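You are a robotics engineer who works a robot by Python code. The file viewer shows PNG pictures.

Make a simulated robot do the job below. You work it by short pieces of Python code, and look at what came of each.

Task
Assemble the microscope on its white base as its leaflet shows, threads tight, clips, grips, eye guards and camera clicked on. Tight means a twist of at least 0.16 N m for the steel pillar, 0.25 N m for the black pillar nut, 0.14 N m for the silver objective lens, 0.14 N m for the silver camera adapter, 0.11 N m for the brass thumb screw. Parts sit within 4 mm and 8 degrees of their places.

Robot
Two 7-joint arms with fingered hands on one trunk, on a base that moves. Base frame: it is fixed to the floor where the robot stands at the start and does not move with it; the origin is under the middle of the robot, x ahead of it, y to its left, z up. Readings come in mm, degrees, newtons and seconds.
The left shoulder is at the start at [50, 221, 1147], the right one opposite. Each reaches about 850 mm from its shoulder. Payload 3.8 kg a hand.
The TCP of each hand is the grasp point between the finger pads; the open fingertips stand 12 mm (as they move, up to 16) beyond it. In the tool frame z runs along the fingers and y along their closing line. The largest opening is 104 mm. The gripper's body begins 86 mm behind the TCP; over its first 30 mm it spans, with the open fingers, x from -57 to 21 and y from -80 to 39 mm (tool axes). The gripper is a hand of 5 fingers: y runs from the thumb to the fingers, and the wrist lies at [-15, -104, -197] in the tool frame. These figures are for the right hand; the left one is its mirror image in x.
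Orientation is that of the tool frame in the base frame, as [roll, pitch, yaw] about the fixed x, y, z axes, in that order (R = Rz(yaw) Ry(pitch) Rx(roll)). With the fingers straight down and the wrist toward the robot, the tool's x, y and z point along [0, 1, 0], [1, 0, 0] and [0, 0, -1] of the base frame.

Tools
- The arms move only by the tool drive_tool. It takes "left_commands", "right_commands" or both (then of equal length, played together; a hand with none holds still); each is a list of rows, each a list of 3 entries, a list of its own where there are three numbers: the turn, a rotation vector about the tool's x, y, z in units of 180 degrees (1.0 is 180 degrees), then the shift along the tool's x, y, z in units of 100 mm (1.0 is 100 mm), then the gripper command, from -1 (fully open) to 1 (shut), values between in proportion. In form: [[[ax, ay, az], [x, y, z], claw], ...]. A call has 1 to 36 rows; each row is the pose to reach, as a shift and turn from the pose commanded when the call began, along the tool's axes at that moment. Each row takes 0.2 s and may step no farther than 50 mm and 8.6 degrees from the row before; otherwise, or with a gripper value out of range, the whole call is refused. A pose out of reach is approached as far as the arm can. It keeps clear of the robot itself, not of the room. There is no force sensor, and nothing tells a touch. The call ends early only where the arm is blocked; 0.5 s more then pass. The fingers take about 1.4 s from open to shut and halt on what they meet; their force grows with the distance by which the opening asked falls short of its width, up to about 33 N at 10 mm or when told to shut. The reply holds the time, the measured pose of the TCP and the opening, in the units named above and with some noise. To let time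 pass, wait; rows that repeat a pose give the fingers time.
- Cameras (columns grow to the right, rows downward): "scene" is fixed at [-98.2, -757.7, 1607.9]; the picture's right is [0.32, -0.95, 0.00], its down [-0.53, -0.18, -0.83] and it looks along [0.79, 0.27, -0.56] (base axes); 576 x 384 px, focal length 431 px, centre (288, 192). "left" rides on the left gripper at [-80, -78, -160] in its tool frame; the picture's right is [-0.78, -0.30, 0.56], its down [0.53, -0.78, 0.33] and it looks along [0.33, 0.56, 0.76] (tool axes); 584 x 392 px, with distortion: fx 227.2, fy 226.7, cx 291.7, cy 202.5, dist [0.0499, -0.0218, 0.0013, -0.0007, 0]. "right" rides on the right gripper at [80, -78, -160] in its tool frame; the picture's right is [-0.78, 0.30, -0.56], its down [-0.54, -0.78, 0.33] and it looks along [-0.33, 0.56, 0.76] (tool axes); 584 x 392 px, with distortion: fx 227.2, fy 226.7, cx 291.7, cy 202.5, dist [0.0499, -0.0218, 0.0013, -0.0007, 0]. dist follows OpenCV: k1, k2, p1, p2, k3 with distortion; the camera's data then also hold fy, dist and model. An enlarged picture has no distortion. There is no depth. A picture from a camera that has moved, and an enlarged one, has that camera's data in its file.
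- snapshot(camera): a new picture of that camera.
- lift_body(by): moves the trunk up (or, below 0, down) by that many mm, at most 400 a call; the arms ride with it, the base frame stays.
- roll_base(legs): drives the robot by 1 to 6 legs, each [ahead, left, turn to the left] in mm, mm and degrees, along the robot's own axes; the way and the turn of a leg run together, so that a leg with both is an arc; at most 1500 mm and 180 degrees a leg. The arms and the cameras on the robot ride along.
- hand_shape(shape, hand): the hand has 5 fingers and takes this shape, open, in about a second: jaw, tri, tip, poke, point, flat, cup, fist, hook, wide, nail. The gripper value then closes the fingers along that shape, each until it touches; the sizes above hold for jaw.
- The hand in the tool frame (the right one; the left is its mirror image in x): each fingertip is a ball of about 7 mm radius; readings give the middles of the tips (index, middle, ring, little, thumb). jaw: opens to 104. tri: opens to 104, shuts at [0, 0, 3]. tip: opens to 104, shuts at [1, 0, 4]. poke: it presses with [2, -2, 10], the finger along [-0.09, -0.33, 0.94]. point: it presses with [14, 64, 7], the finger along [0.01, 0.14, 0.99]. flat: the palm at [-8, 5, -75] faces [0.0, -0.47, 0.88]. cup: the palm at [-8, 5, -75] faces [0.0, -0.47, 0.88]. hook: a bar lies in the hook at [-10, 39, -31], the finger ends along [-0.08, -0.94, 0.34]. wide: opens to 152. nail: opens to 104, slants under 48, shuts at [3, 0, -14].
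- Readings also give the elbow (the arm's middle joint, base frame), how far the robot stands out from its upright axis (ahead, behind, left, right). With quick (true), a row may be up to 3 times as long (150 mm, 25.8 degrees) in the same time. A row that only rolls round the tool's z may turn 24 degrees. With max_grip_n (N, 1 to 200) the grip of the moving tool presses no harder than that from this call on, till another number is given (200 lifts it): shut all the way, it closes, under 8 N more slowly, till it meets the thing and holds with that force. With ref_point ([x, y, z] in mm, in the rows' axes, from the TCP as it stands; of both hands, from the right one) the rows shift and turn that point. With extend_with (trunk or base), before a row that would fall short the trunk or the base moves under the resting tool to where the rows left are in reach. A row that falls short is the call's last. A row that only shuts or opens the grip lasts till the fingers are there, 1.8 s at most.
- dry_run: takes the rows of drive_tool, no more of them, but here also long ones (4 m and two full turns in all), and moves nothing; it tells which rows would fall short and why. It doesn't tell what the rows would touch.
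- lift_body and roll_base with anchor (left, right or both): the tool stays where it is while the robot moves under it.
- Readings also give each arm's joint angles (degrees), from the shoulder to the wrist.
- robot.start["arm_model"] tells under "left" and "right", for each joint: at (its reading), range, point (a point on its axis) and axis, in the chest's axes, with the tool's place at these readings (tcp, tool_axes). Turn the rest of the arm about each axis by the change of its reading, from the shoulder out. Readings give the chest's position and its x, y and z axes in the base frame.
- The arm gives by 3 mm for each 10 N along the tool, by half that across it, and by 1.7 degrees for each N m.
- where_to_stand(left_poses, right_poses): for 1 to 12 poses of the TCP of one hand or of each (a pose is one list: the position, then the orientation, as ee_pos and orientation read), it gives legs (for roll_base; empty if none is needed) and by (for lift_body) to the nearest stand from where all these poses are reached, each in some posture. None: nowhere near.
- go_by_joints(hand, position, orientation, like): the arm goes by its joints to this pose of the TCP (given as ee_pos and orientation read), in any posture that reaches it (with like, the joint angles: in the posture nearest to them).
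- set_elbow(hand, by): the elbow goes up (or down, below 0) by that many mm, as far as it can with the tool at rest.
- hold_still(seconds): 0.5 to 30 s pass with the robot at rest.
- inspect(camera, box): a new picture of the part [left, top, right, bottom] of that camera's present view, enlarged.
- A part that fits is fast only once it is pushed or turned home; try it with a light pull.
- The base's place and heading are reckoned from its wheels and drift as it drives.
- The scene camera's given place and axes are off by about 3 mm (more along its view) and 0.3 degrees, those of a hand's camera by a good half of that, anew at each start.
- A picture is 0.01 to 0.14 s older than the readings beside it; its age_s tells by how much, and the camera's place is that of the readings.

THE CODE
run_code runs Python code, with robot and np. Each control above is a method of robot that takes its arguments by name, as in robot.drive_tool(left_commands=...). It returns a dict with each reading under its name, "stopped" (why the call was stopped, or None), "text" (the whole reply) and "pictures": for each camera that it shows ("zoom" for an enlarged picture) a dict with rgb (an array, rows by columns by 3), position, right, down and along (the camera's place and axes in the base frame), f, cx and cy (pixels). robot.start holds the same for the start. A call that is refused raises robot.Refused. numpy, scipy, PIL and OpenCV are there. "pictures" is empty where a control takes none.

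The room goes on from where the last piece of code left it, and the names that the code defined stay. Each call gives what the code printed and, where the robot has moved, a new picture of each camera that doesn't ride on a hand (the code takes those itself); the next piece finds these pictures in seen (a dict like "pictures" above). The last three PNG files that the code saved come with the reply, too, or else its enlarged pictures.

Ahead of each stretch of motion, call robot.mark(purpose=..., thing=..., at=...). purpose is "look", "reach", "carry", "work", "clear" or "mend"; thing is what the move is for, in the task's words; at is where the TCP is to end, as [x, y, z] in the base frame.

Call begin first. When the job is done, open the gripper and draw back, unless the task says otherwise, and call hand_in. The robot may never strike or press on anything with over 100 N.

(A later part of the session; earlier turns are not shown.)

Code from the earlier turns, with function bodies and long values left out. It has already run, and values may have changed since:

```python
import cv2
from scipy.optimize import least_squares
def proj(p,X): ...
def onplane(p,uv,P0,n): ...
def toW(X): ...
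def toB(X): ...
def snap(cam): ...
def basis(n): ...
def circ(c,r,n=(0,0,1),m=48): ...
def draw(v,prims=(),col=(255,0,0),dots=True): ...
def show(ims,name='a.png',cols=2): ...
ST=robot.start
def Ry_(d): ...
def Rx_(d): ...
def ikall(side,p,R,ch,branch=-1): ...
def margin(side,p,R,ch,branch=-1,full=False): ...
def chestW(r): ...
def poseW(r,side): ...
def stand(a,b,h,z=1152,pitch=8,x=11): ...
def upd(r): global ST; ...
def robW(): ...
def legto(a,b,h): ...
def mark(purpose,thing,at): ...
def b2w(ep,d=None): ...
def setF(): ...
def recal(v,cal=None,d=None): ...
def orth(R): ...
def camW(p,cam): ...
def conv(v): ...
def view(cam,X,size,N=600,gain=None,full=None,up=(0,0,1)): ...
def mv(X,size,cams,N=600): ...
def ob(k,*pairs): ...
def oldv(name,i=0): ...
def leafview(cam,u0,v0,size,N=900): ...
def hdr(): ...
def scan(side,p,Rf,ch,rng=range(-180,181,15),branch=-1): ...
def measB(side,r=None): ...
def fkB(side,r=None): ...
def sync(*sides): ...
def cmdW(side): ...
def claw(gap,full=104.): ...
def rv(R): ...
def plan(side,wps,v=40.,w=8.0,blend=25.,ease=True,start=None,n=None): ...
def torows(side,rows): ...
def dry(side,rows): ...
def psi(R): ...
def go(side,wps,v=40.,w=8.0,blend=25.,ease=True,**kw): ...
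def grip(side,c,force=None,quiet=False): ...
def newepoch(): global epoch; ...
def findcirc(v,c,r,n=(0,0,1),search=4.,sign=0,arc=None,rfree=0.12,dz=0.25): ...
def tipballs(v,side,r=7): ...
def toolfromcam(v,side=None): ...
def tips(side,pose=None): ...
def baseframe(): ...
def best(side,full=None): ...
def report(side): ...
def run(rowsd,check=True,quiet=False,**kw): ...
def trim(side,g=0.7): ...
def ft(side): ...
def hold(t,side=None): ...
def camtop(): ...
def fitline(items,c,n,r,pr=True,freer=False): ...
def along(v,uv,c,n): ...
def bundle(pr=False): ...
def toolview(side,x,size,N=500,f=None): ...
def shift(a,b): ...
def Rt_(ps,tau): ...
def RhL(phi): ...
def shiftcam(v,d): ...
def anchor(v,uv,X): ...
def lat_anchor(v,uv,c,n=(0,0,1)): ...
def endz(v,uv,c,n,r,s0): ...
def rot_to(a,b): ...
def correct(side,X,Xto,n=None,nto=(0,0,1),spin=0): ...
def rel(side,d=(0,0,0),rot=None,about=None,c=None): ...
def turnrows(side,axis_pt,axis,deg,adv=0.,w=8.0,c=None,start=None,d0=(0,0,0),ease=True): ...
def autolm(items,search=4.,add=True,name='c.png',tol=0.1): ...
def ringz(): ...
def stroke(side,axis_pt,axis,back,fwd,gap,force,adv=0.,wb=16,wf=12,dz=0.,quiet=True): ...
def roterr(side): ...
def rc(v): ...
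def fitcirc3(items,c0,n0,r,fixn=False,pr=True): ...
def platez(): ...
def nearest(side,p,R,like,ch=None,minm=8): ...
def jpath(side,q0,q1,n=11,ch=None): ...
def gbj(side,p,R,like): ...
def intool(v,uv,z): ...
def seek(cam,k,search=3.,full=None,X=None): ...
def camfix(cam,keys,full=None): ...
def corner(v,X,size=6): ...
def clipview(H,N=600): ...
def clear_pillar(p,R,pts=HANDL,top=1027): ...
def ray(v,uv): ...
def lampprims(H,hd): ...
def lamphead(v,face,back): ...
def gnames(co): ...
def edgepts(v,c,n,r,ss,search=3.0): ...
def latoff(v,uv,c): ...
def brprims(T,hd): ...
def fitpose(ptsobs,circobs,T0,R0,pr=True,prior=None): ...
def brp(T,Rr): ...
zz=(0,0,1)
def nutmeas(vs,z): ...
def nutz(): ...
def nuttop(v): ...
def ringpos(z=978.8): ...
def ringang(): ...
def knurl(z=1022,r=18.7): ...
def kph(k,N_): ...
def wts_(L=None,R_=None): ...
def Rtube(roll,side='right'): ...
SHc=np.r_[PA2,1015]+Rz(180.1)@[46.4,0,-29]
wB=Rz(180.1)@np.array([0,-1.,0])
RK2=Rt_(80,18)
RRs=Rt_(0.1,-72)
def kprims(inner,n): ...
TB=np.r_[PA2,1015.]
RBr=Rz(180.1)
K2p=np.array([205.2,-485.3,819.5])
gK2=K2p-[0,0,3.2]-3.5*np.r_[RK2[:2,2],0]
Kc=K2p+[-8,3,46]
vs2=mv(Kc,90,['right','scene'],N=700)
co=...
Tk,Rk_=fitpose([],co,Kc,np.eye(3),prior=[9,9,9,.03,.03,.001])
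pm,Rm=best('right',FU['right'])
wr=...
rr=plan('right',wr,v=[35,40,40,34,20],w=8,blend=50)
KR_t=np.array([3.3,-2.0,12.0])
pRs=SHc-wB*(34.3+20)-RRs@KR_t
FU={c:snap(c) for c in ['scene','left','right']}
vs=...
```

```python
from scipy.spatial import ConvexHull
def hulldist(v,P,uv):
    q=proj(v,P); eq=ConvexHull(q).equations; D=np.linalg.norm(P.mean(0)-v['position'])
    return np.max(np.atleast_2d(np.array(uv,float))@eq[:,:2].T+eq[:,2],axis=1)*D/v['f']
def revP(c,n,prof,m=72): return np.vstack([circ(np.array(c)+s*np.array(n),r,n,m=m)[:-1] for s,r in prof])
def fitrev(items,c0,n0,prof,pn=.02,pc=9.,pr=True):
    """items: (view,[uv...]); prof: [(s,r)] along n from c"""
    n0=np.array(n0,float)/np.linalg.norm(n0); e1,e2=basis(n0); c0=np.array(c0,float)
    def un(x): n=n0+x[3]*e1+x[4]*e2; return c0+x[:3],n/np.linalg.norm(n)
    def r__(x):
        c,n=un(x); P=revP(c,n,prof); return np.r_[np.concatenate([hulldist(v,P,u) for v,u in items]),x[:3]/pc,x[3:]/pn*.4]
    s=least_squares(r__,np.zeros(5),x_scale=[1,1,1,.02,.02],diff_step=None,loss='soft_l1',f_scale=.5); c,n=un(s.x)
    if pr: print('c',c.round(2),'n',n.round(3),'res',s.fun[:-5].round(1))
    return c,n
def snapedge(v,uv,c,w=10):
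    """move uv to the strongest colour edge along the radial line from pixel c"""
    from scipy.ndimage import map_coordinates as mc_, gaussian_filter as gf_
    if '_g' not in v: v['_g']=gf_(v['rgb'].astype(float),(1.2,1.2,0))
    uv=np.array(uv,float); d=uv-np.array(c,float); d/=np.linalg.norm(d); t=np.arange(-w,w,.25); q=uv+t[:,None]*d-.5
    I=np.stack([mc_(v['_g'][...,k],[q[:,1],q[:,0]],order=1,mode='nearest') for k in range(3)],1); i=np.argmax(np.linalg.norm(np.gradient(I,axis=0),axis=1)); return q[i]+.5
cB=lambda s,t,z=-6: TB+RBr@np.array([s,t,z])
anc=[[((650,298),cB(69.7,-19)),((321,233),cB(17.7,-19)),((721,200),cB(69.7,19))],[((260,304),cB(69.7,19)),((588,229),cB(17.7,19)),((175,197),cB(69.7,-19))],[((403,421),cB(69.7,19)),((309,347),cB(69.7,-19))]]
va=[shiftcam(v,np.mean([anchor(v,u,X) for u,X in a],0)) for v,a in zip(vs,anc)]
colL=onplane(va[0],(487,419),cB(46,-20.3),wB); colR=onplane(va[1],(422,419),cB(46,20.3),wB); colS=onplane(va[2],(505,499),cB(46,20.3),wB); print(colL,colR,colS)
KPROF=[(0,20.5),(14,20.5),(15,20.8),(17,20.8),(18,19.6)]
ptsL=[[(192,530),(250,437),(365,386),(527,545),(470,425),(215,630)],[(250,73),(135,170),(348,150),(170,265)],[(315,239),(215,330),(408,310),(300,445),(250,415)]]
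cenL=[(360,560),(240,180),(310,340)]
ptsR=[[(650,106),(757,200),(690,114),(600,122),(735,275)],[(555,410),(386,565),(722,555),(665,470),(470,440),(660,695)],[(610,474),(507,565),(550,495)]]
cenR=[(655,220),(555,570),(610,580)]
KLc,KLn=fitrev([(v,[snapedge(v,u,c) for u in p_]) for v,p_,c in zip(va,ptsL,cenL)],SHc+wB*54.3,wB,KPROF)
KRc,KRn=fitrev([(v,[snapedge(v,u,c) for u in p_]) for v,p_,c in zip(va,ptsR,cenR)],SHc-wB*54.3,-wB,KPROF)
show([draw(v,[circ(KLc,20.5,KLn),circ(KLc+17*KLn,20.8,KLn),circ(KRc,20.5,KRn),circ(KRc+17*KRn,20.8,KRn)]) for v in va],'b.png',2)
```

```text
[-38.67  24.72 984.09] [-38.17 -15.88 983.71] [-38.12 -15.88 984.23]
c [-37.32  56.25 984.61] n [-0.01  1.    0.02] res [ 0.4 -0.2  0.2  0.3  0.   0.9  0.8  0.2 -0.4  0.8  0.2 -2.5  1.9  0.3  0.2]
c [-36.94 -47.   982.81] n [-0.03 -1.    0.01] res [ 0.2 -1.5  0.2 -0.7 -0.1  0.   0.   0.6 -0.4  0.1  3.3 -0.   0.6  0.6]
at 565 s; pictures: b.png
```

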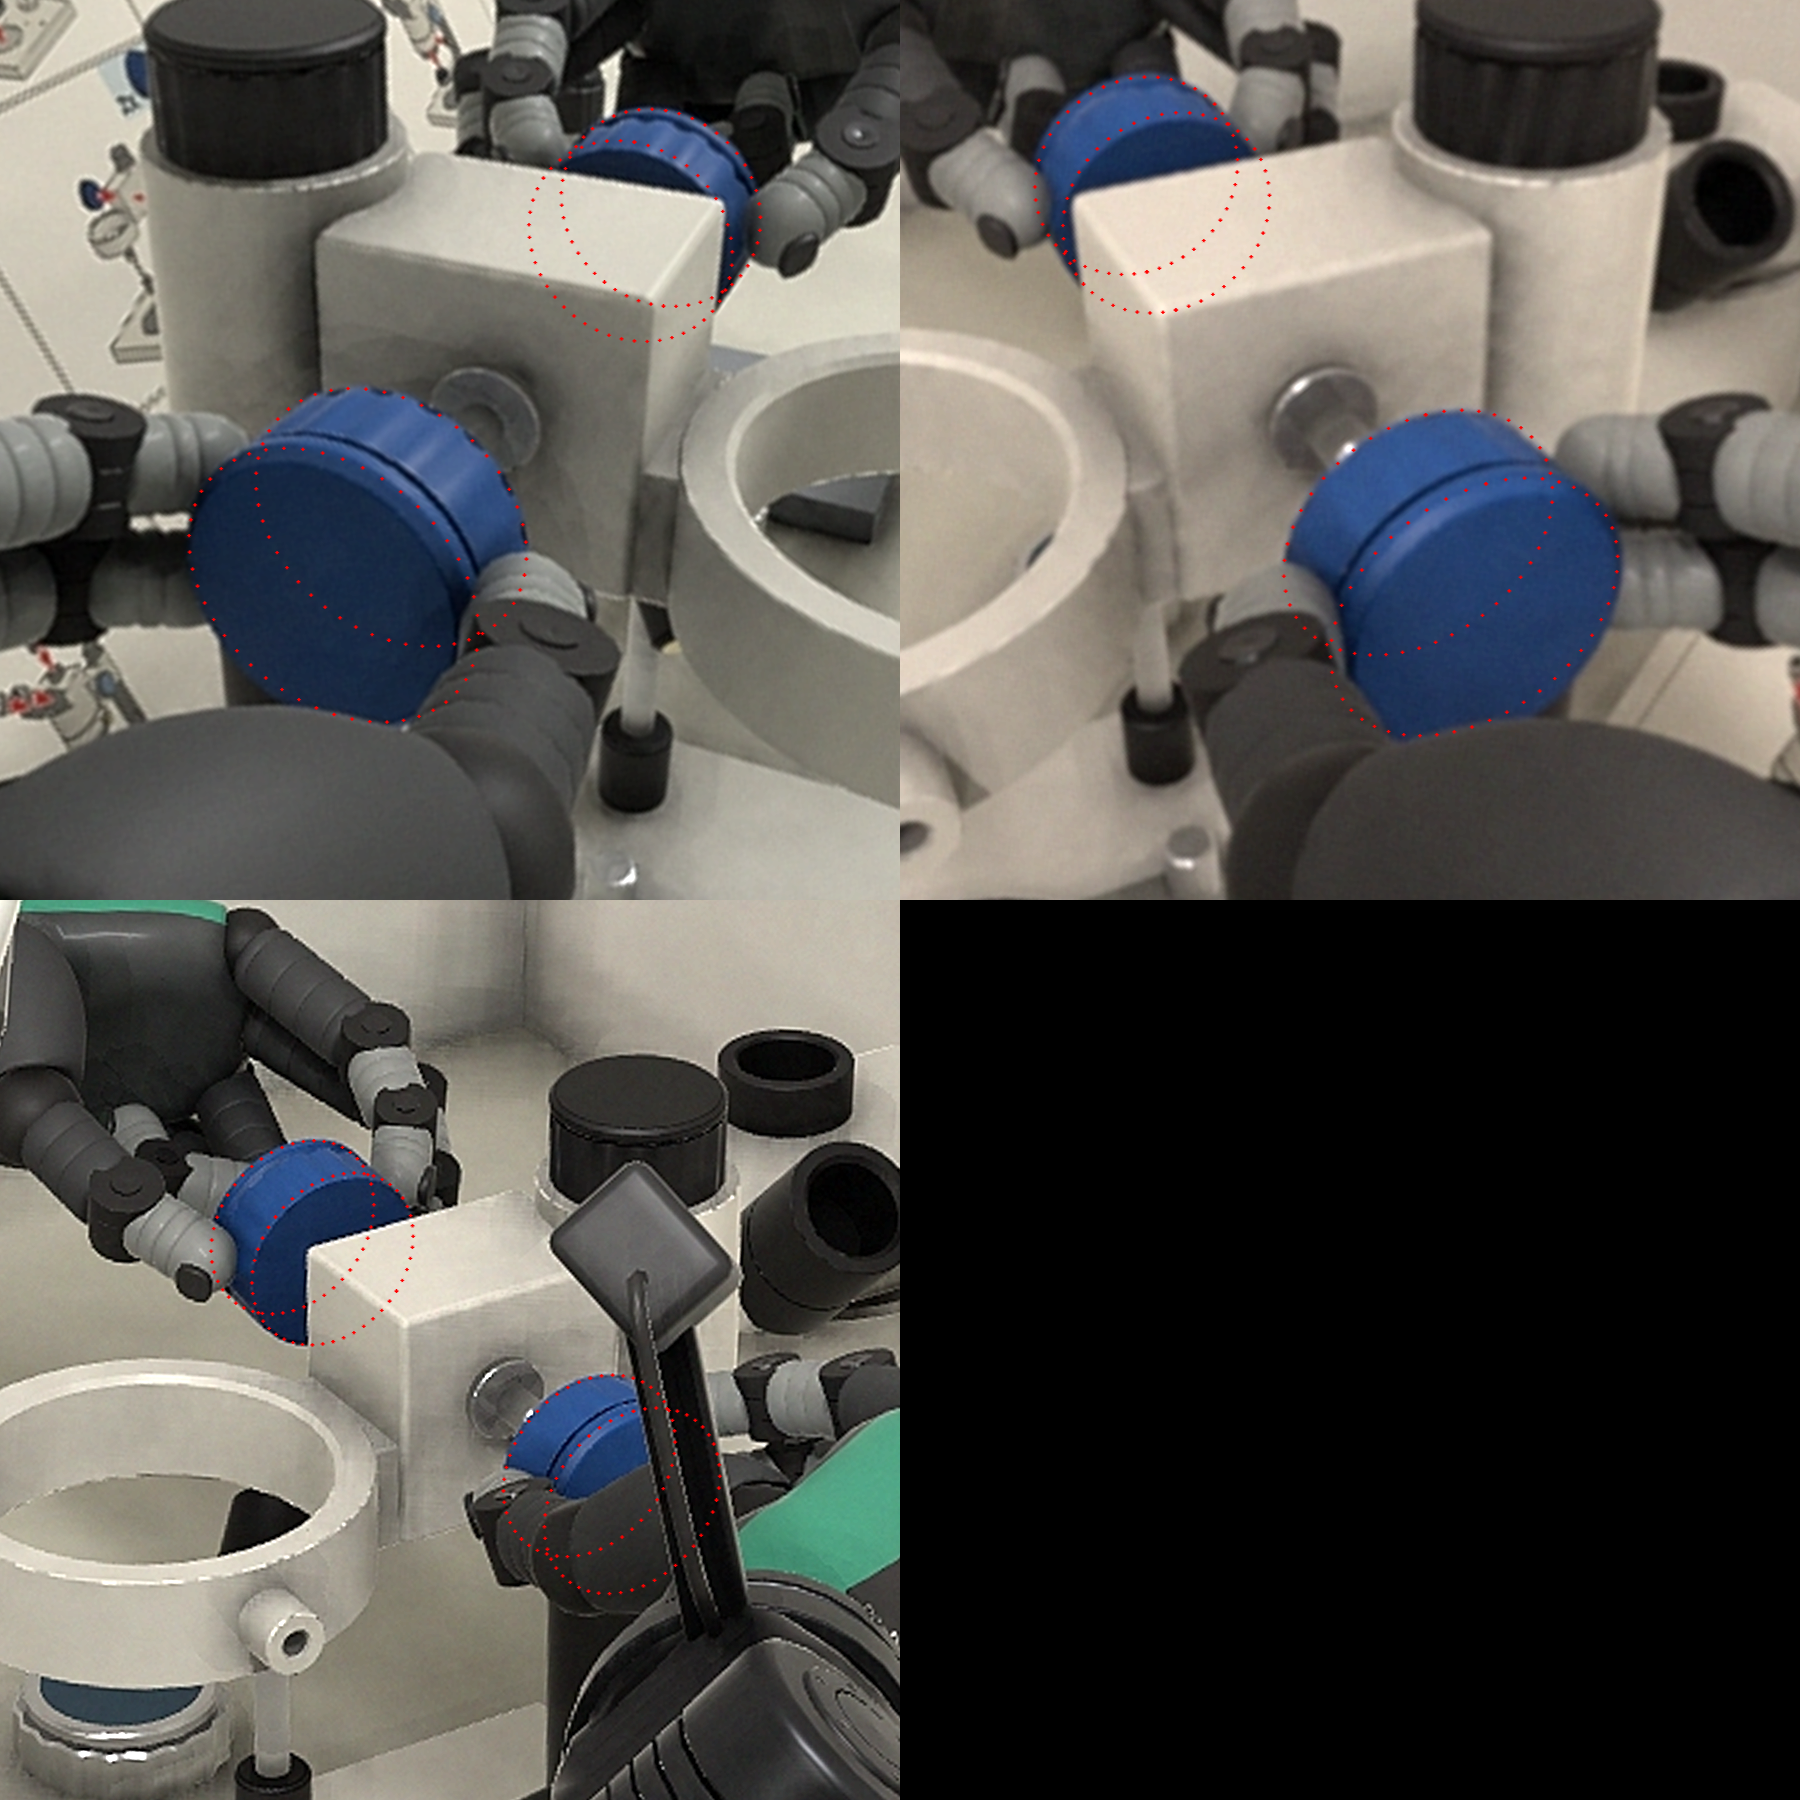

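```python
SHc=np.array([-38.4,4.42,984.0])
def blueness(im): im=im.astype(float); return (im[...,2]-im[...,0])/(im.sum(-1)+30)
def autosil(v,c,n,prof,score,thr,search=2.5,m=40):
    from scipy.ndimage import map_coordinates as mc_, gaussian_filter as gf_
    S=gf_(score(v['rgb']),1.0); P=revP(c,n,prof,m=m); q=proj(v,P); hv=q[ConvexHull(q).vertices]; k=v['f']/np.linalg.norm(P.mean(0)-v['position']); out=[]
    for i in range(len(hv)):
        a,b=hv[i],hv[(i+1)%len(hv)]; L_=np.linalg.norm(b-a); t=(b-a)/L_; nn=np.array([t[1],-t[0]])
        for u in (np.arange(max(1,int(L_/k/3)))+.5)/max(1,int(L_/k/3)):
            x=a+u*(b-a); ts=np.arange(-search*k,search*k,.25); pq=x+ts[:,None]*nn
            if pq.min()<3 or pq.max()>S.shape[0]-3: continue
            s=mc_(S,[pq[:,1]-.5,pq[:,0]-.5],order=1)
            if s[:4].mean()>thr*1.3 and s[-4:].mean()<thr*.7:
                j=np.argmin(np.gradient(s)); out.append(pq[j])
    return out
KPROF=[(0,20.4),(14.5,20.4),(15.5,20.7),(18,20.7),(19,19.6)]
def measK(guessL,guessR):
    global FU
    FU={c:snap(c) for c in ['scene','left','right']}
    vs=[view('left',SHc+wB*20,130,N=900,full=FU['left']),view('right',SHc-wB*20,130,N=900,full=FU['right']),view('scene',SHc,160,N=900,full=FU['scene'])]
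    return vs
pl,Rl=correct('left',KLc-[0,.7,0],SHc+wB*36.8); pr_,Rr_=correct('right',KRc+[0,.7,0],SHc-wB*36.8,KRn*.5-.5*wB,-wB)
run({'left':plan('left',[(pl,Rl,None)],n=4),'right':plan('right',[(pr_,Rr_,None)],n=4)})
vs=measK(0,0)
show([draw(v,brp(TB,RBr)[5:6]+[circ(SHc+s*wB*(36.8+d),20.5,wB) for s in(-1,1) for d in(0,18)]) for v in vs],'b.png',2)
```

```text
left t=566.2 cmd [-38.43  57.43 984.57] psi 0.1 | read [ 1.69 -0.21  1.03] cam [ 3.02 -0.4   0.16] fk [ 1.96 -0.24  2.16] rot [ 0.01 -0.01  0.01] gap 32.3 q [15.6, 42.0, 30.5, 78.8, 108.8, -88.6, 9.0] [' [60.0, -100.0]']
right t=566.2 cmd [-37.92 -48.41 987.65] psi 1.0 | read [0.26 1.52 0.25] cam [ 0.98  1.56 -0.72] fk [0.73 1.47 1.25] rot [-0.16 -0.11  0.02] gap 34.4 q [59.7, 1.2, -73.6, 92.2, 3.9, -39.8, 126.3] [' [140.0, -140.0]']
at 566 s; pictures: scene, b.png
```

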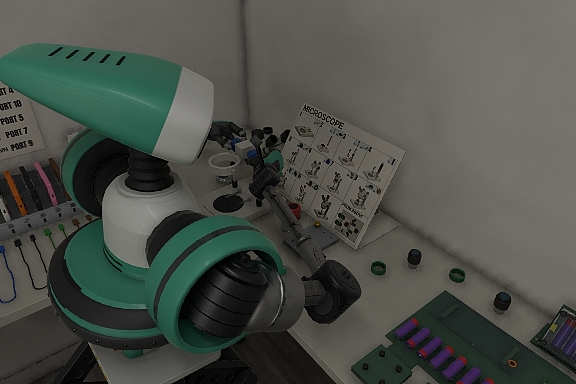

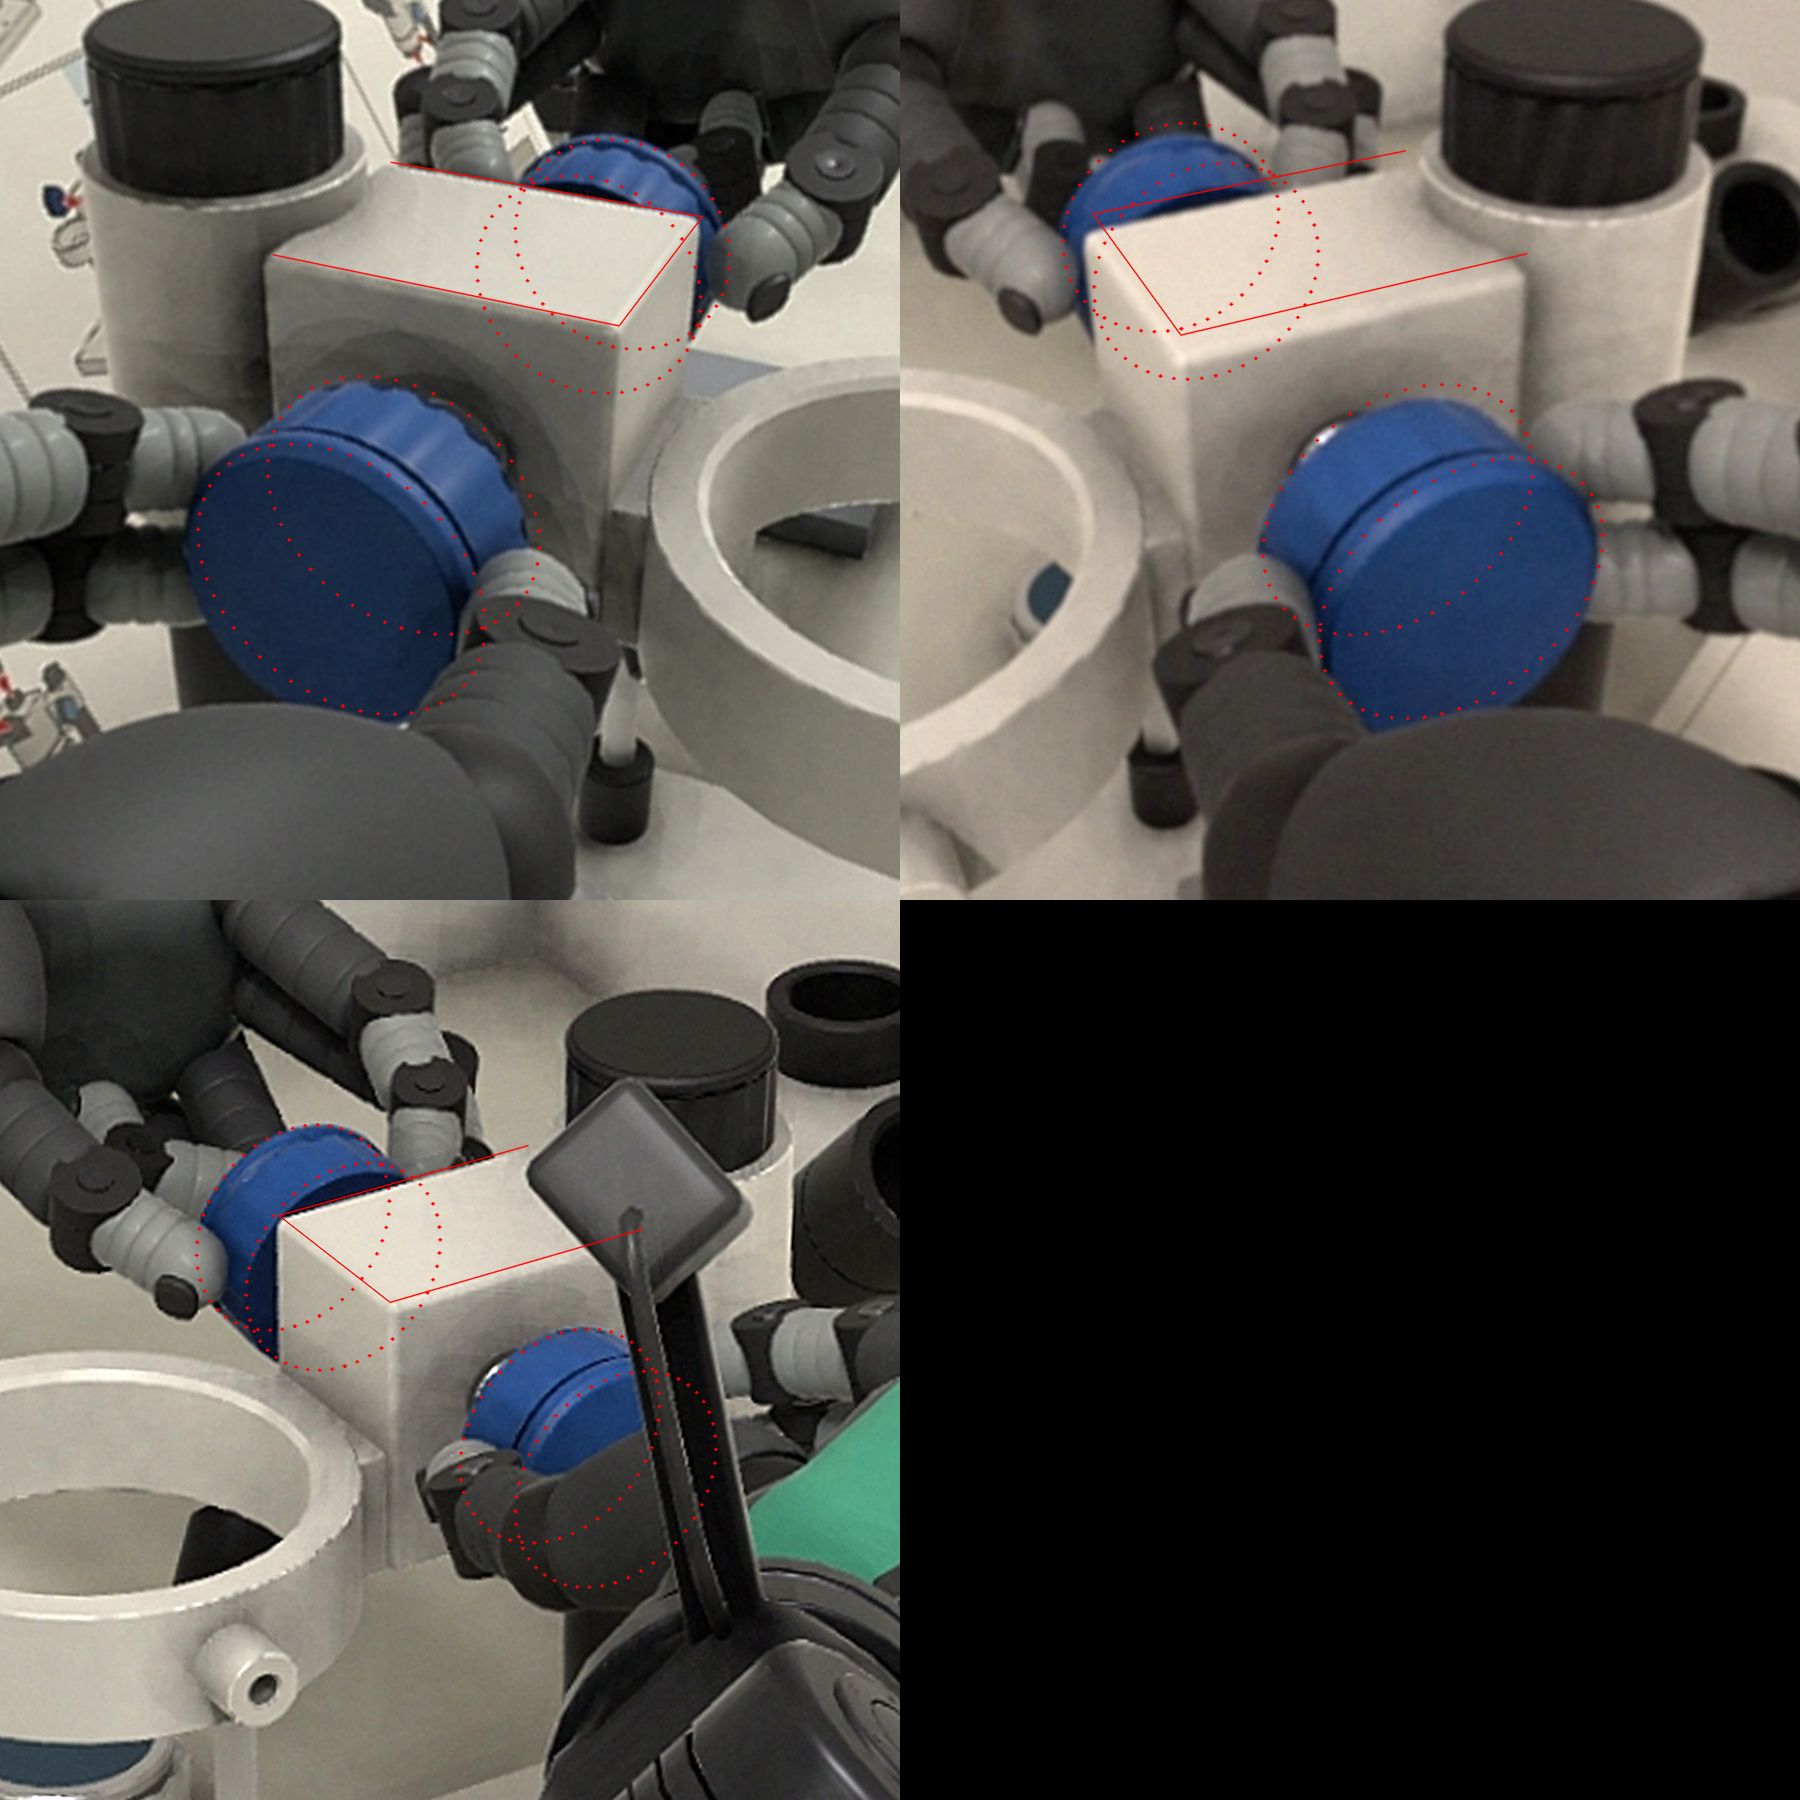

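```python
anc=[[((616,332),cB(69.7,-19)),((269,260),cB(17.7,-19)),((696,223),cB(69.7,19))],[((282,360),cB(69.7,19)),((620,274),cB(17.7,19)),((187,236),cB(69.7,-19))],[((391,407),cB(69.7,19)),((280,320),cB(69.7,-19))]]
va=[shiftcam(v,np.mean([anchor(v,u,X) for u,X in a],0)) for v,a in zip(vs,anc)]
def fitK(va,c,n):
    for s_ in (2.5,1.5):
        it=[(v,autosil(v,c,n,KPROF,blueness,0.12,search=s_)) for v in va]; it=[i for i in it if len(i[1])]
        c,n=fitrev(it,c,n,KPROF,pr=False)
    print([len(i[1]) for i in it],c.round(2),n.round(3),np.round([np.abs(hulldist(v,revP(c,n,KPROF),u)).mean() for v,u in it],2)); return c,n,it
KLc,KLn,i1=fitK(va,SHc+wB*36.8,wB); KRc,KRn,i2=fitK(va,SHc-wB*36.8,-wB)
ims=[]
for v in va:
    im=draw(v,[circ(KLc,20.4,KLn),circ(KRc,20.4,KRn)])
    for vv,u in i1+i2:
        if vv is v:
            for q in u: cv2.circle(im,(int(q[0]),int(q[1])),2,(255,255,0),-1)
    ims.append(im)
show(ims,'b.png',2)
```

```text
[40, 15, 21] [-38.02  42.42 984.01] [-0.04  1.    0.07] [0.34 0.8  0.47]
[6, 36, 13] [-37.84 -31.5  983.54] [-0.01 -0.99  0.1 ] [0.08 0.37 0.19]
at 566 s; pictures: b.png
```

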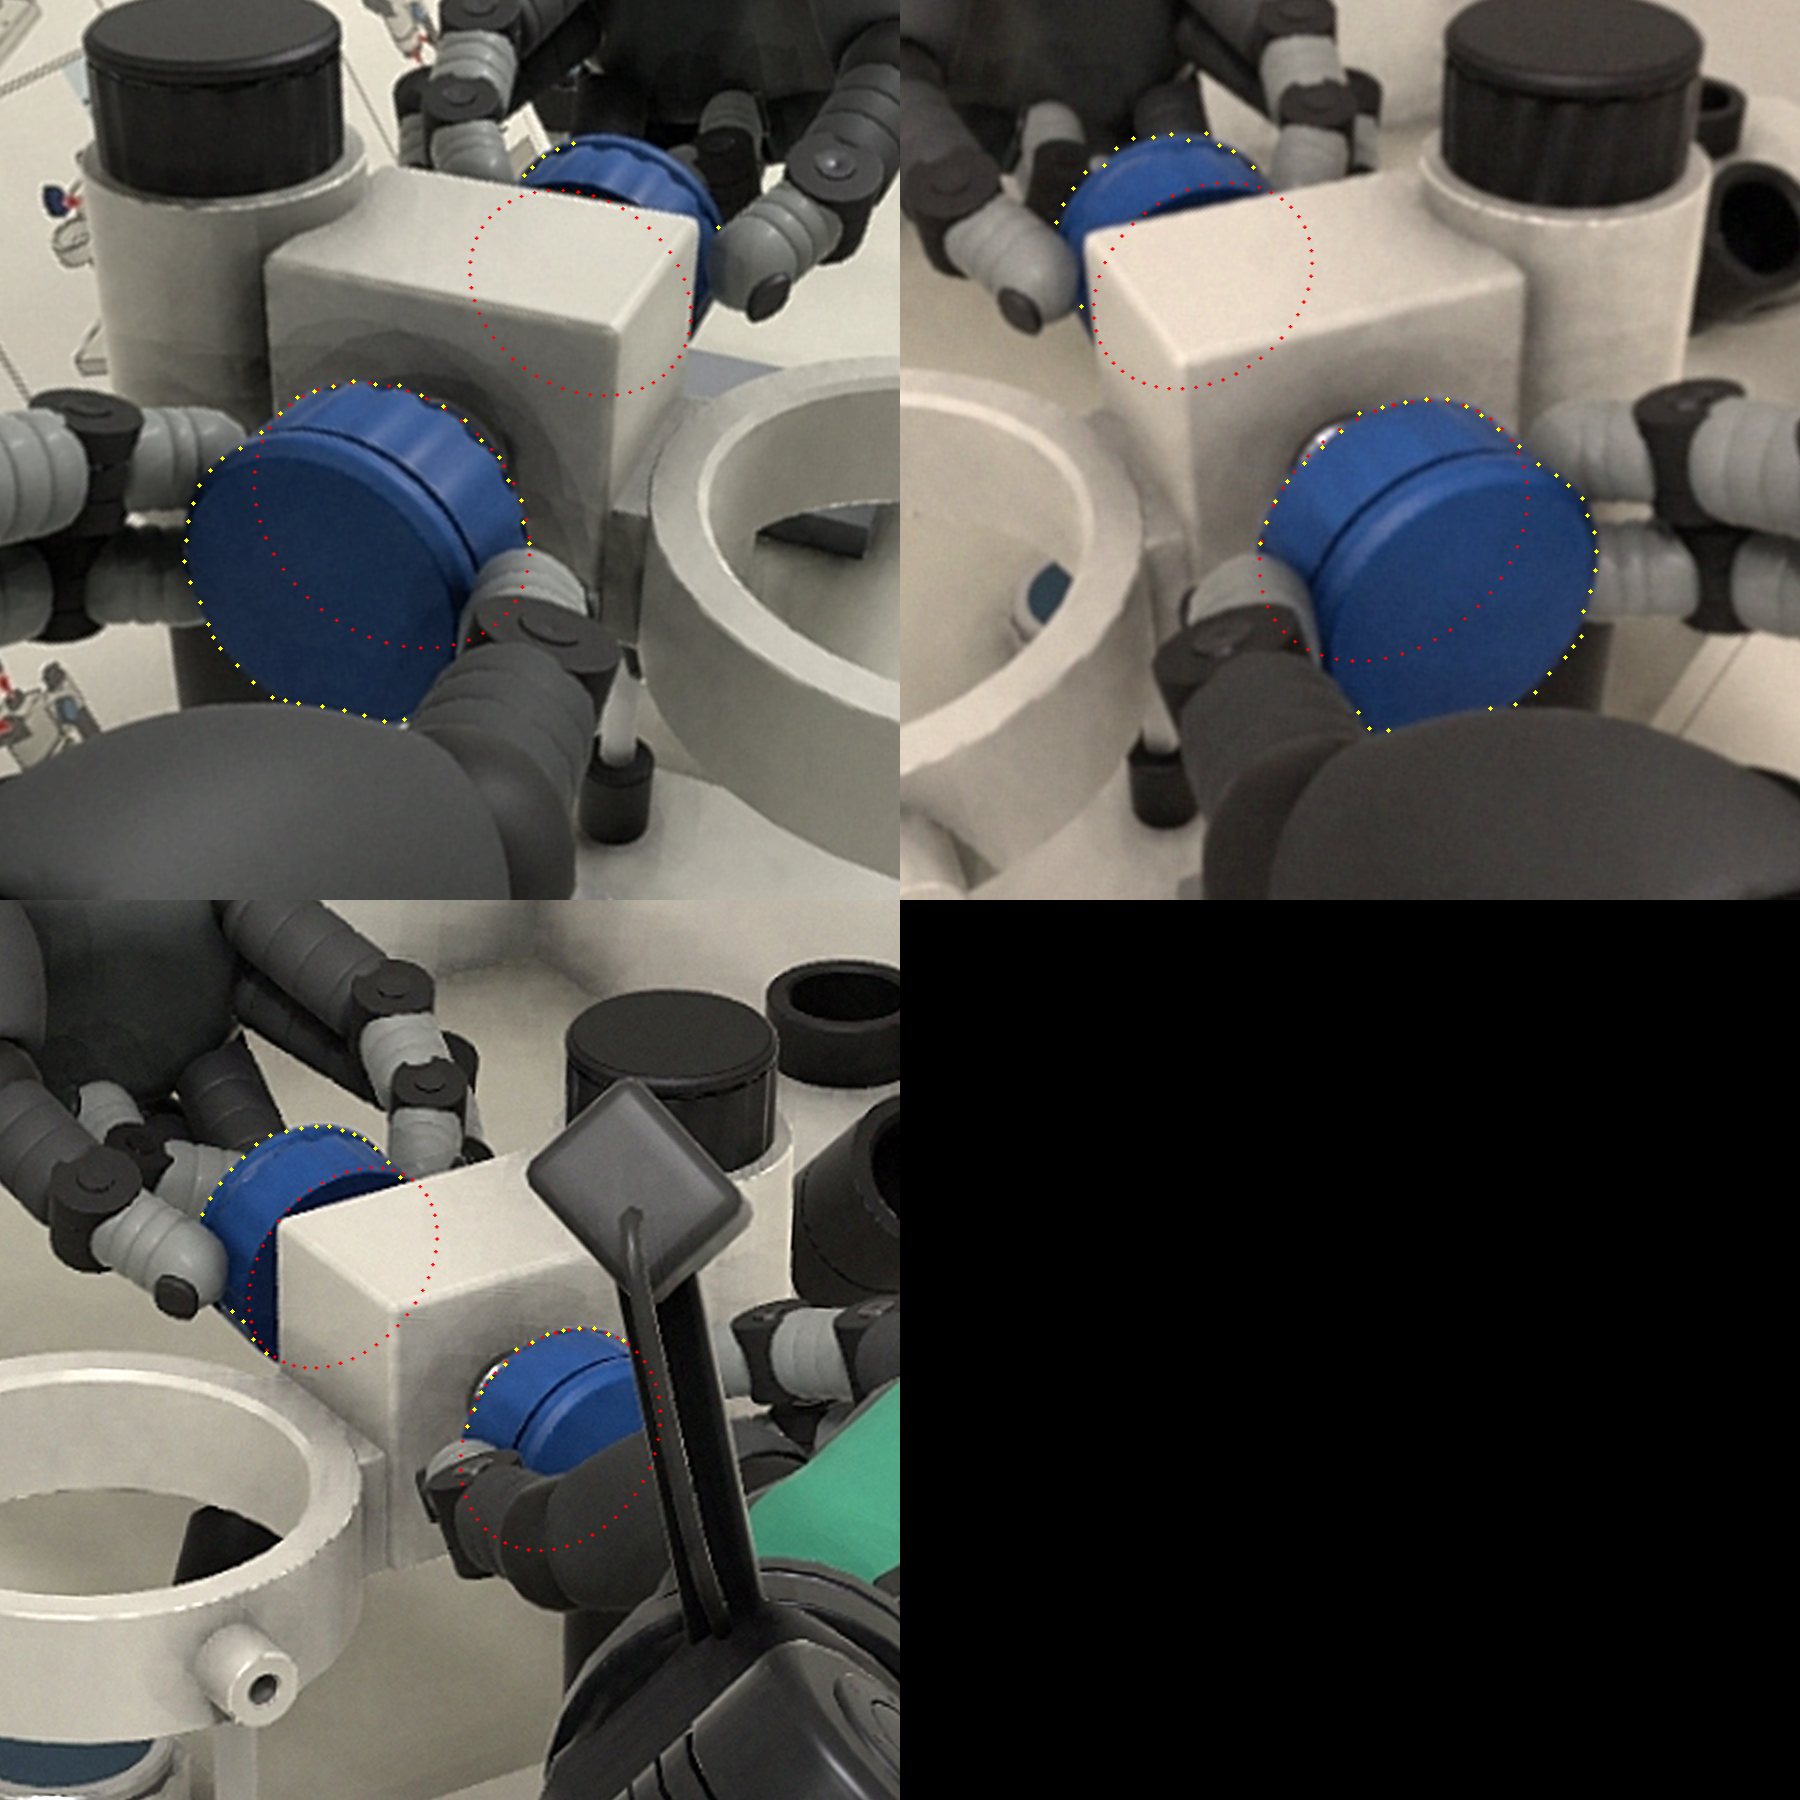

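```python
pl,Rl=cmdW('left'); pr_,Rr_=cmdW('right')
mark('work','blue grips',pl-wB*16)
run({'left':plan('left',[(pl+[-0.4,0,-0.4]-wB*10,Rl,None)],n=6),'right':plan('right',[(pr_+[-0.4,0,0]+wB*8,Rr_,None)],n=6)})
print(ft('left'),ft('right'))
vs=measK(0,0)
show([draw(v,brp(TB,RBr)[5:6]+[circ(SHc+s*wB*(28+d),20.5,wB) for s in(-1,1) for d in(0,18)]) for v in vs],'b.png',2)
```

```text
left t=567.9 cmd [-38.81  47.43 984.17] psi 0.1 | read [2.1  4.16 0.43] cam [1.64 0.63 0.54] fk [1.49 3.91 1.15] rot [-0.02  0.05  0.01] gap 33.0 q [14.8, 41.2, 30.7, 80.7, 108.5, -87.8, 9.8] [' [70.0, -100.0]']
right t=567.9 cmd [-38.33 -40.41 987.65] psi 1.0 | read [-0.23 -0.6   1.75] cam [ 1.38 -0.93  0.63] fk [-0.6   1.01  1.27] rot [-0.29 -0.19 -0.04] gap 33.4 q [59.7, 0.0, -73.5, 91.2, 3.6, -39.9, 126.3] [' [140.0, -130.0]']
[ -8.2  21.9   3.8   8.6  22.5   4.2  25.1  -4.  -64.6  -0.9 -27.    2.4] [  9.   23.5   3.4  -9.1  25.2   3.3 -24.1  -5.4 -66.3  -0.2 -24.8   3.3]
at 568 s; pictures: scene, b.png
```

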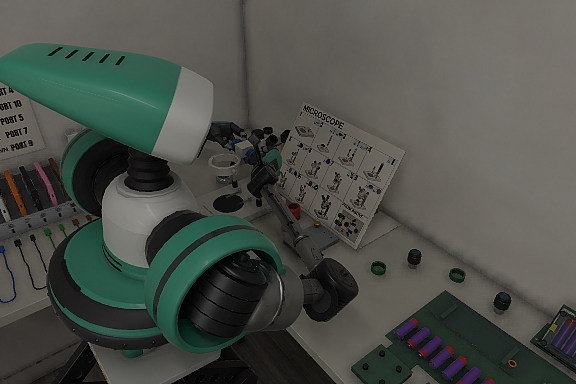

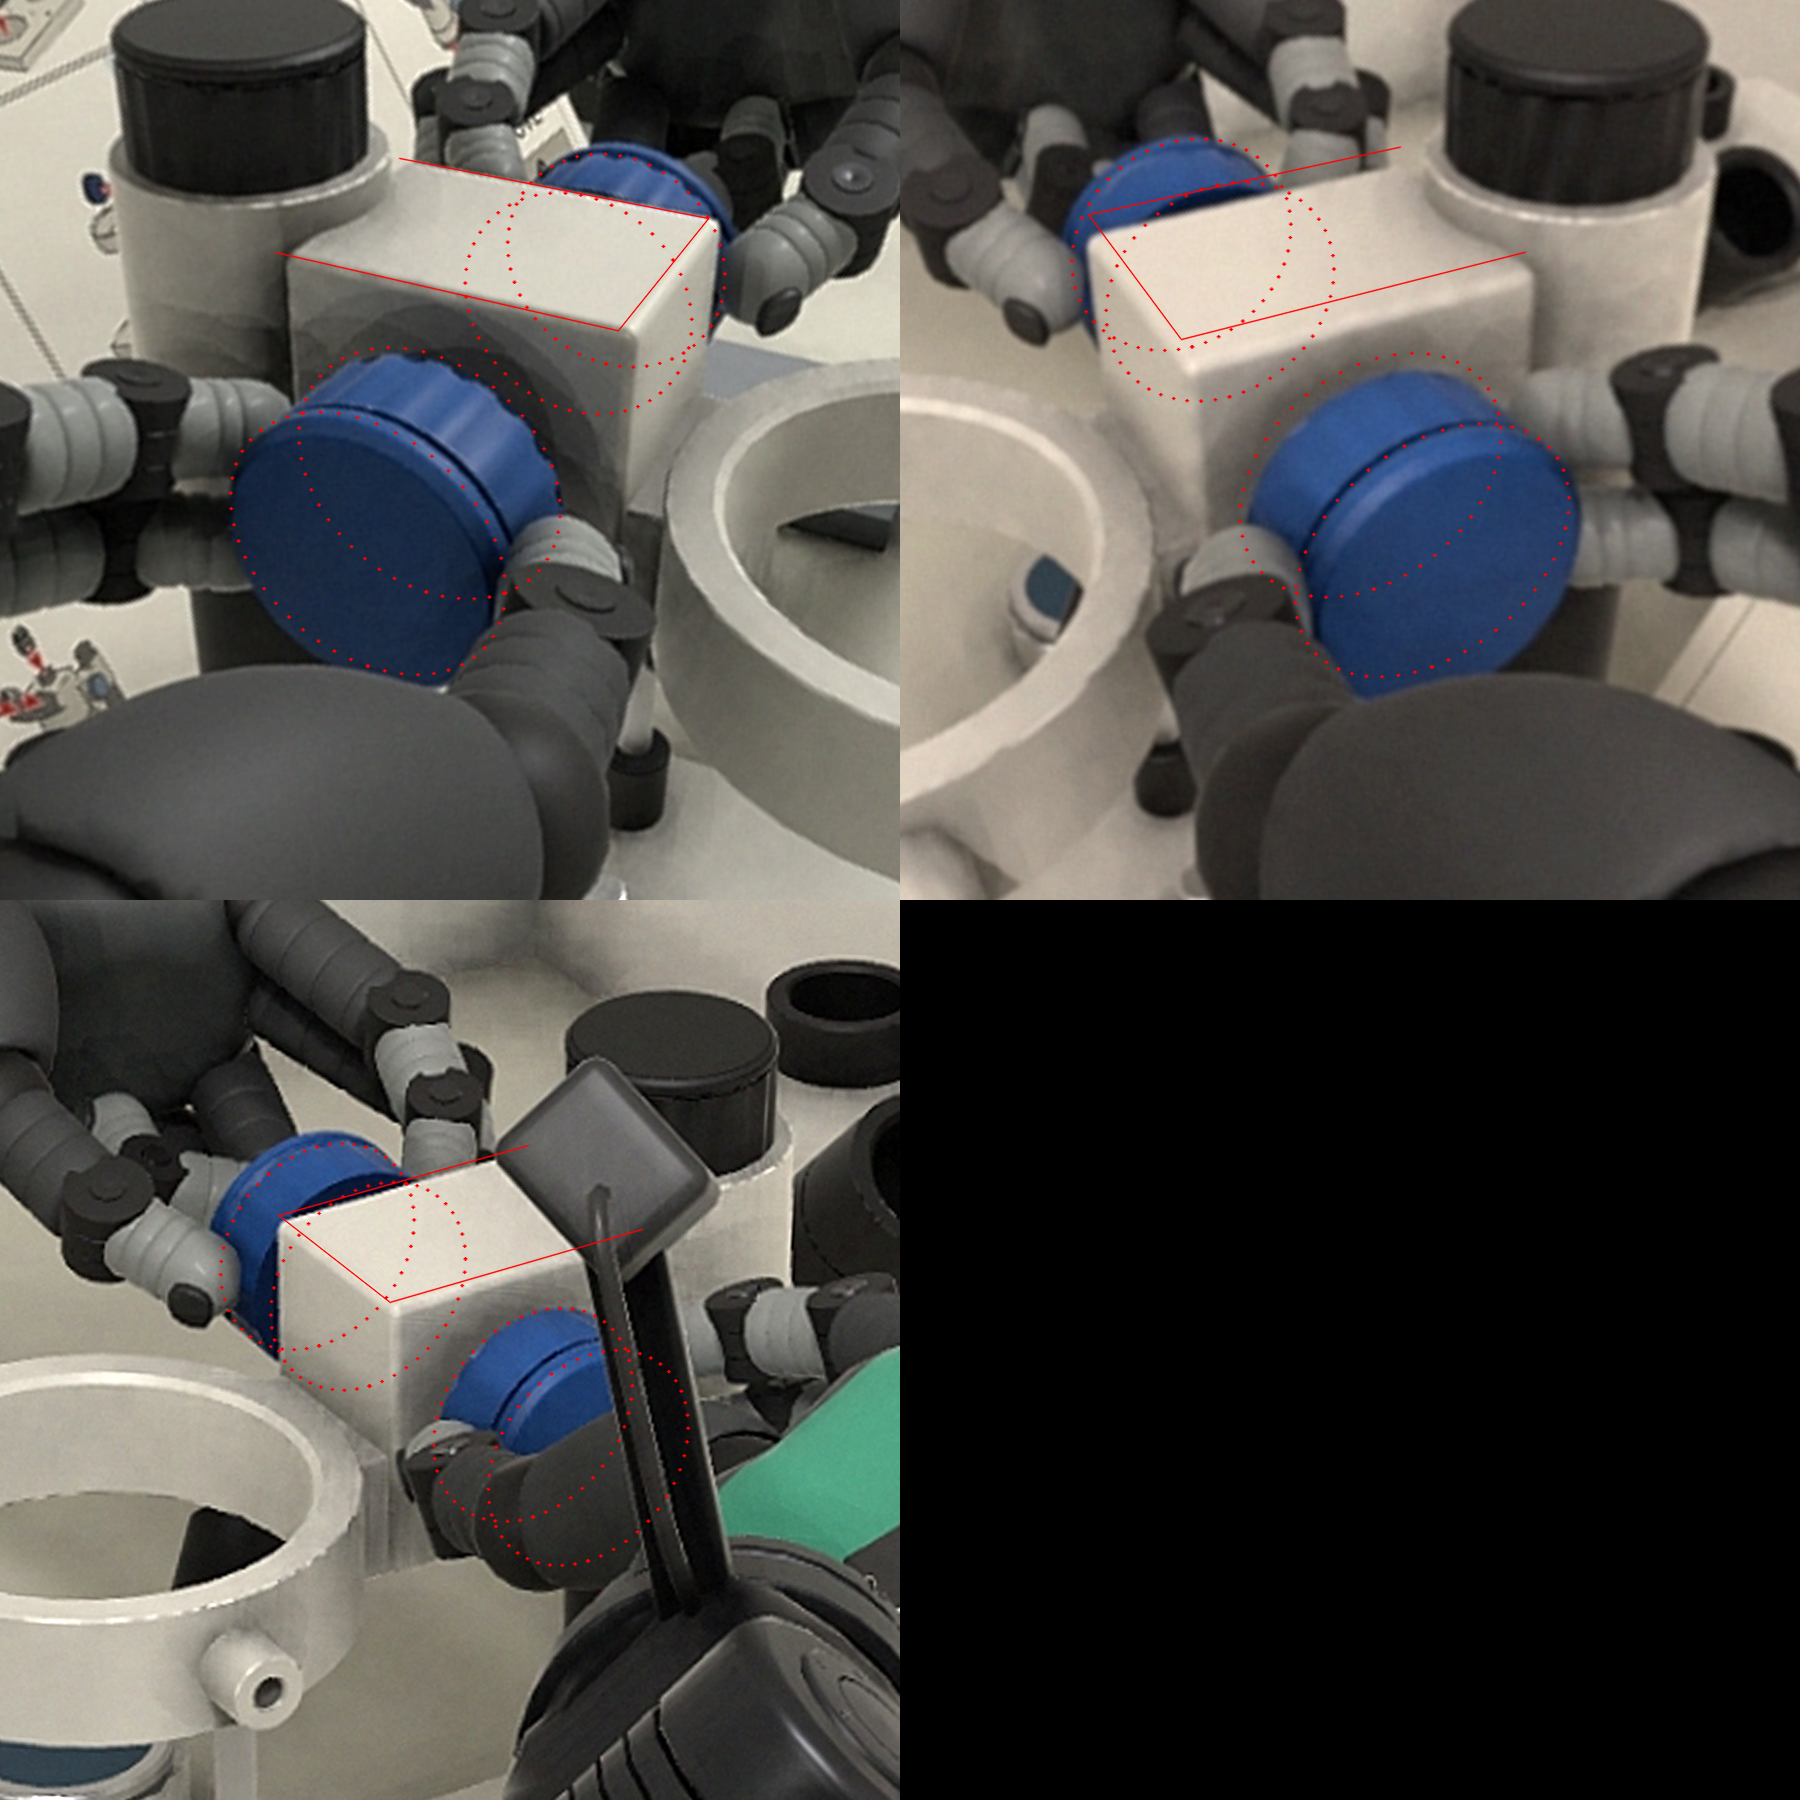

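```python
anc=[[((634,337),cB(69.7,-19)),((290,259),cB(17.7,-19)),((717,223),cB(69.7,19))],[((294,366),cB(69.7,19)),((631,274),cB(17.7,19)),((190,239),cB(69.7,-19))],[((393,409),cB(69.7,19)),((281,322),cB(69.7,-19))]]
va=[shiftcam(v,np.mean([anchor(v,u,X) for u,X in a],0)) for v,a in zip(vs,anc)]
KPROF=[(0,20.4),(14,20.4),(15,20.7),(17.3,20.7),(18.3,19.6)]
KLc,KLn,i1=fitK(va,SHc+wB*33,wB); KRc,KRn,i2=fitK(va,SHc-wB*29,-wB)
print(ringang()[0])
vz=[view('right',SHc+wB*40+[0,0,10],60,N=700,full=FU['right']),view('scene',SHc+wB*40+[0,0,5],70,N=700,full=FU['scene']),view('left',SHc+wB*38,70,N=700,full=FU['left'])]
show(vz,'b.png',2)
```

```text
[36, 15, 17] [-39.42  37.46 986.37] [-0.04  1.    0.02] [0.4  0.53 0.29]
[4, 40, 12] [-37.54 -24.38 984.58] [-0.06 -0.99  0.09] [0.06 0.45 0.2 ]
[-111.75    3.13]
at 568 s; pictures: b.png
```

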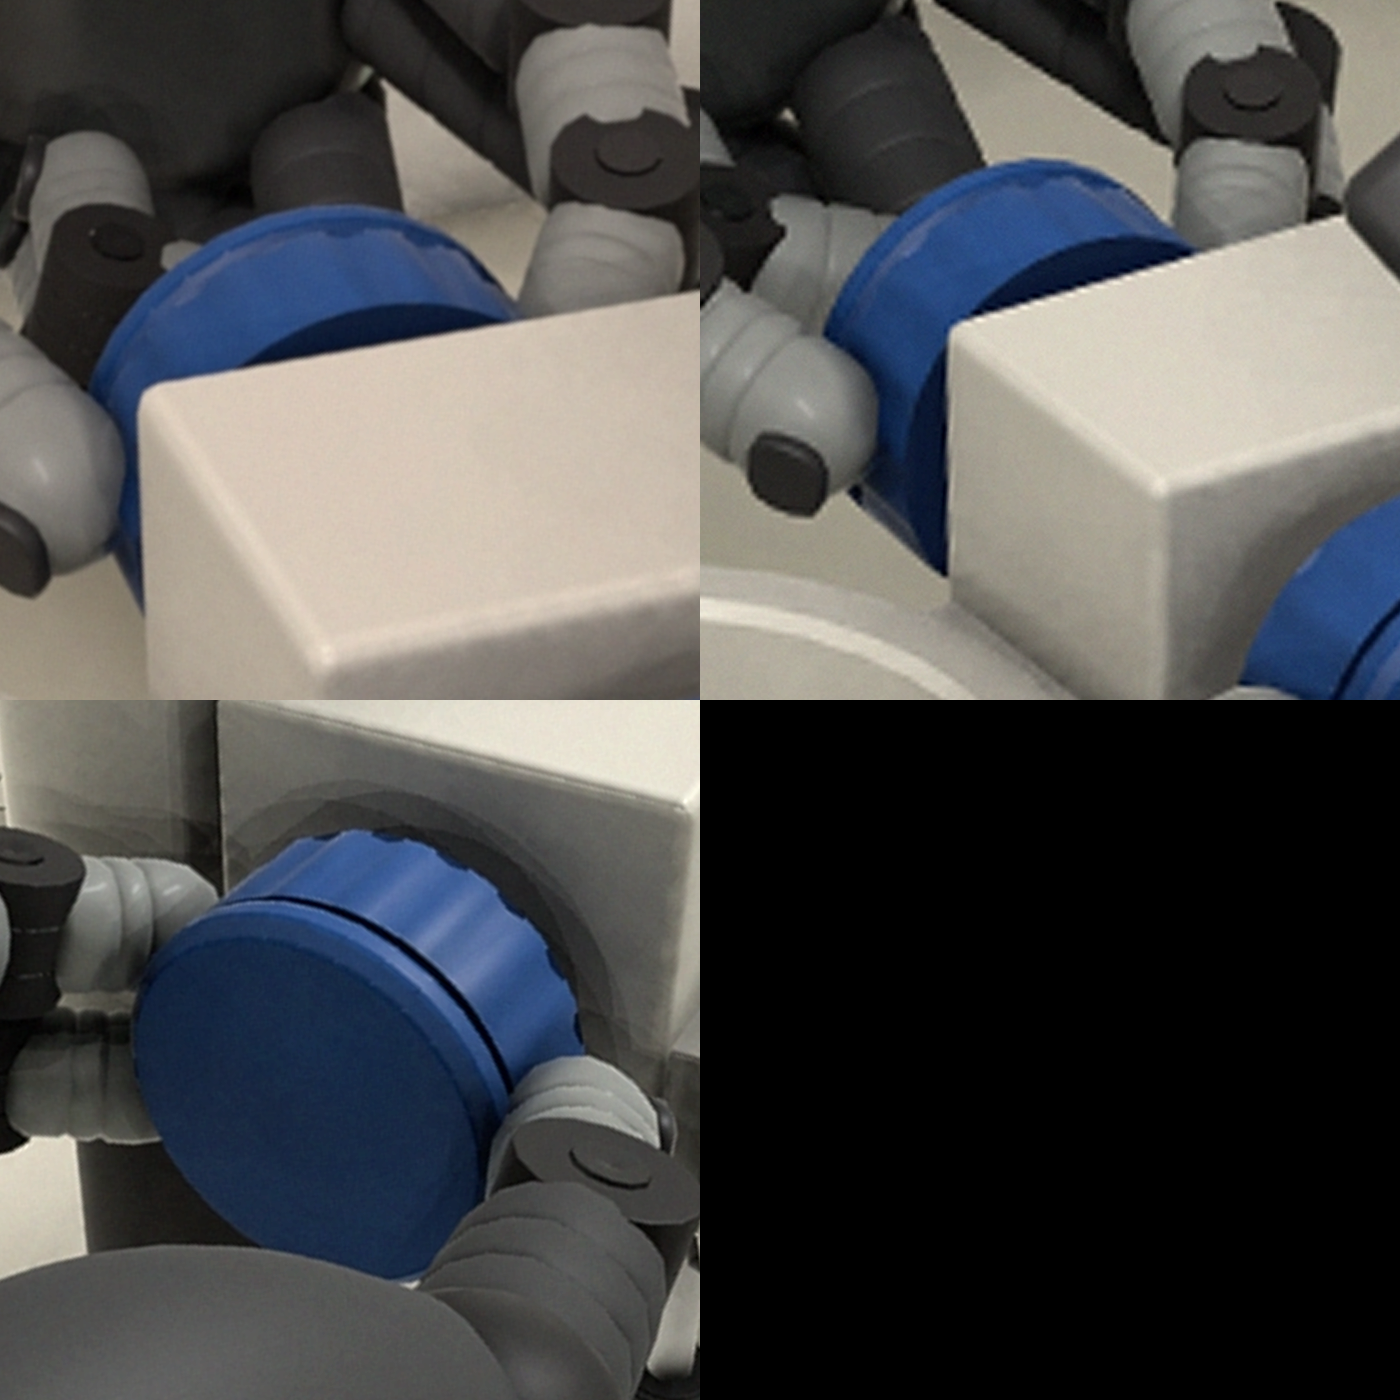

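```python
for it,c,n in ((i1,KLc,wB),(i2,KRc,-wB)):
    for pn in (.0005,.005): fitrev(it,c,n,KPROF,pn=pn,pr=False); print(pn,[x.round(2) for x in fitrev(it,c,n,KPROF,pn=pn,pr=False)])
# own-camera + scene only
for it,c,n,ks in ((i1,KLc,wB,(0,2)),(i1,KLc,wB,(0,1)),(i2,KRc,-wB,(0,1))):
    print(ks,[x.round(2) for x in fitrev([it[k] for k in ks],c,n,KPROF,pn=.002,pr=False)])
ims=[]
for v in va:
    im=draw(v,[circ(SHc+wB*(33.5+d),20.5,wB) for d in(0,17.3)]+[circ(SHc-wB*(29+d),20.5,wB) for d in(0,17.3)]); ims.append(im[60:760,100:800])
show(ims,'b.png',2)
```

```text
0.0005 [array([-39.7 ,  37.38, 986.42]), array([-0.,  1.,  0.])]
0.005 [array([-39.66,  37.39, 986.41]), array([-0.01,  1.  ,  0.  ])]
0.0005 [array([-38.65, -24.92, 986.06]), array([ 0., -1.,  0.])]
0.005 [array([-38.46, -24.75, 985.79]), array([-0.  , -1.  ,  0.01])]
(0, 2) [array([-39.46,  37.19, 986.34]), array([-0.,  1.,  0.])]
(0, 1) [array([-39.83,  37.69, 986.67]), array([-0.,  1.,  0.])]
(0, 1) [array([-38.46, -24.84, 985.88]), array([ 0., -1.,  0.])]
at 568 s; pictures: b.png
```

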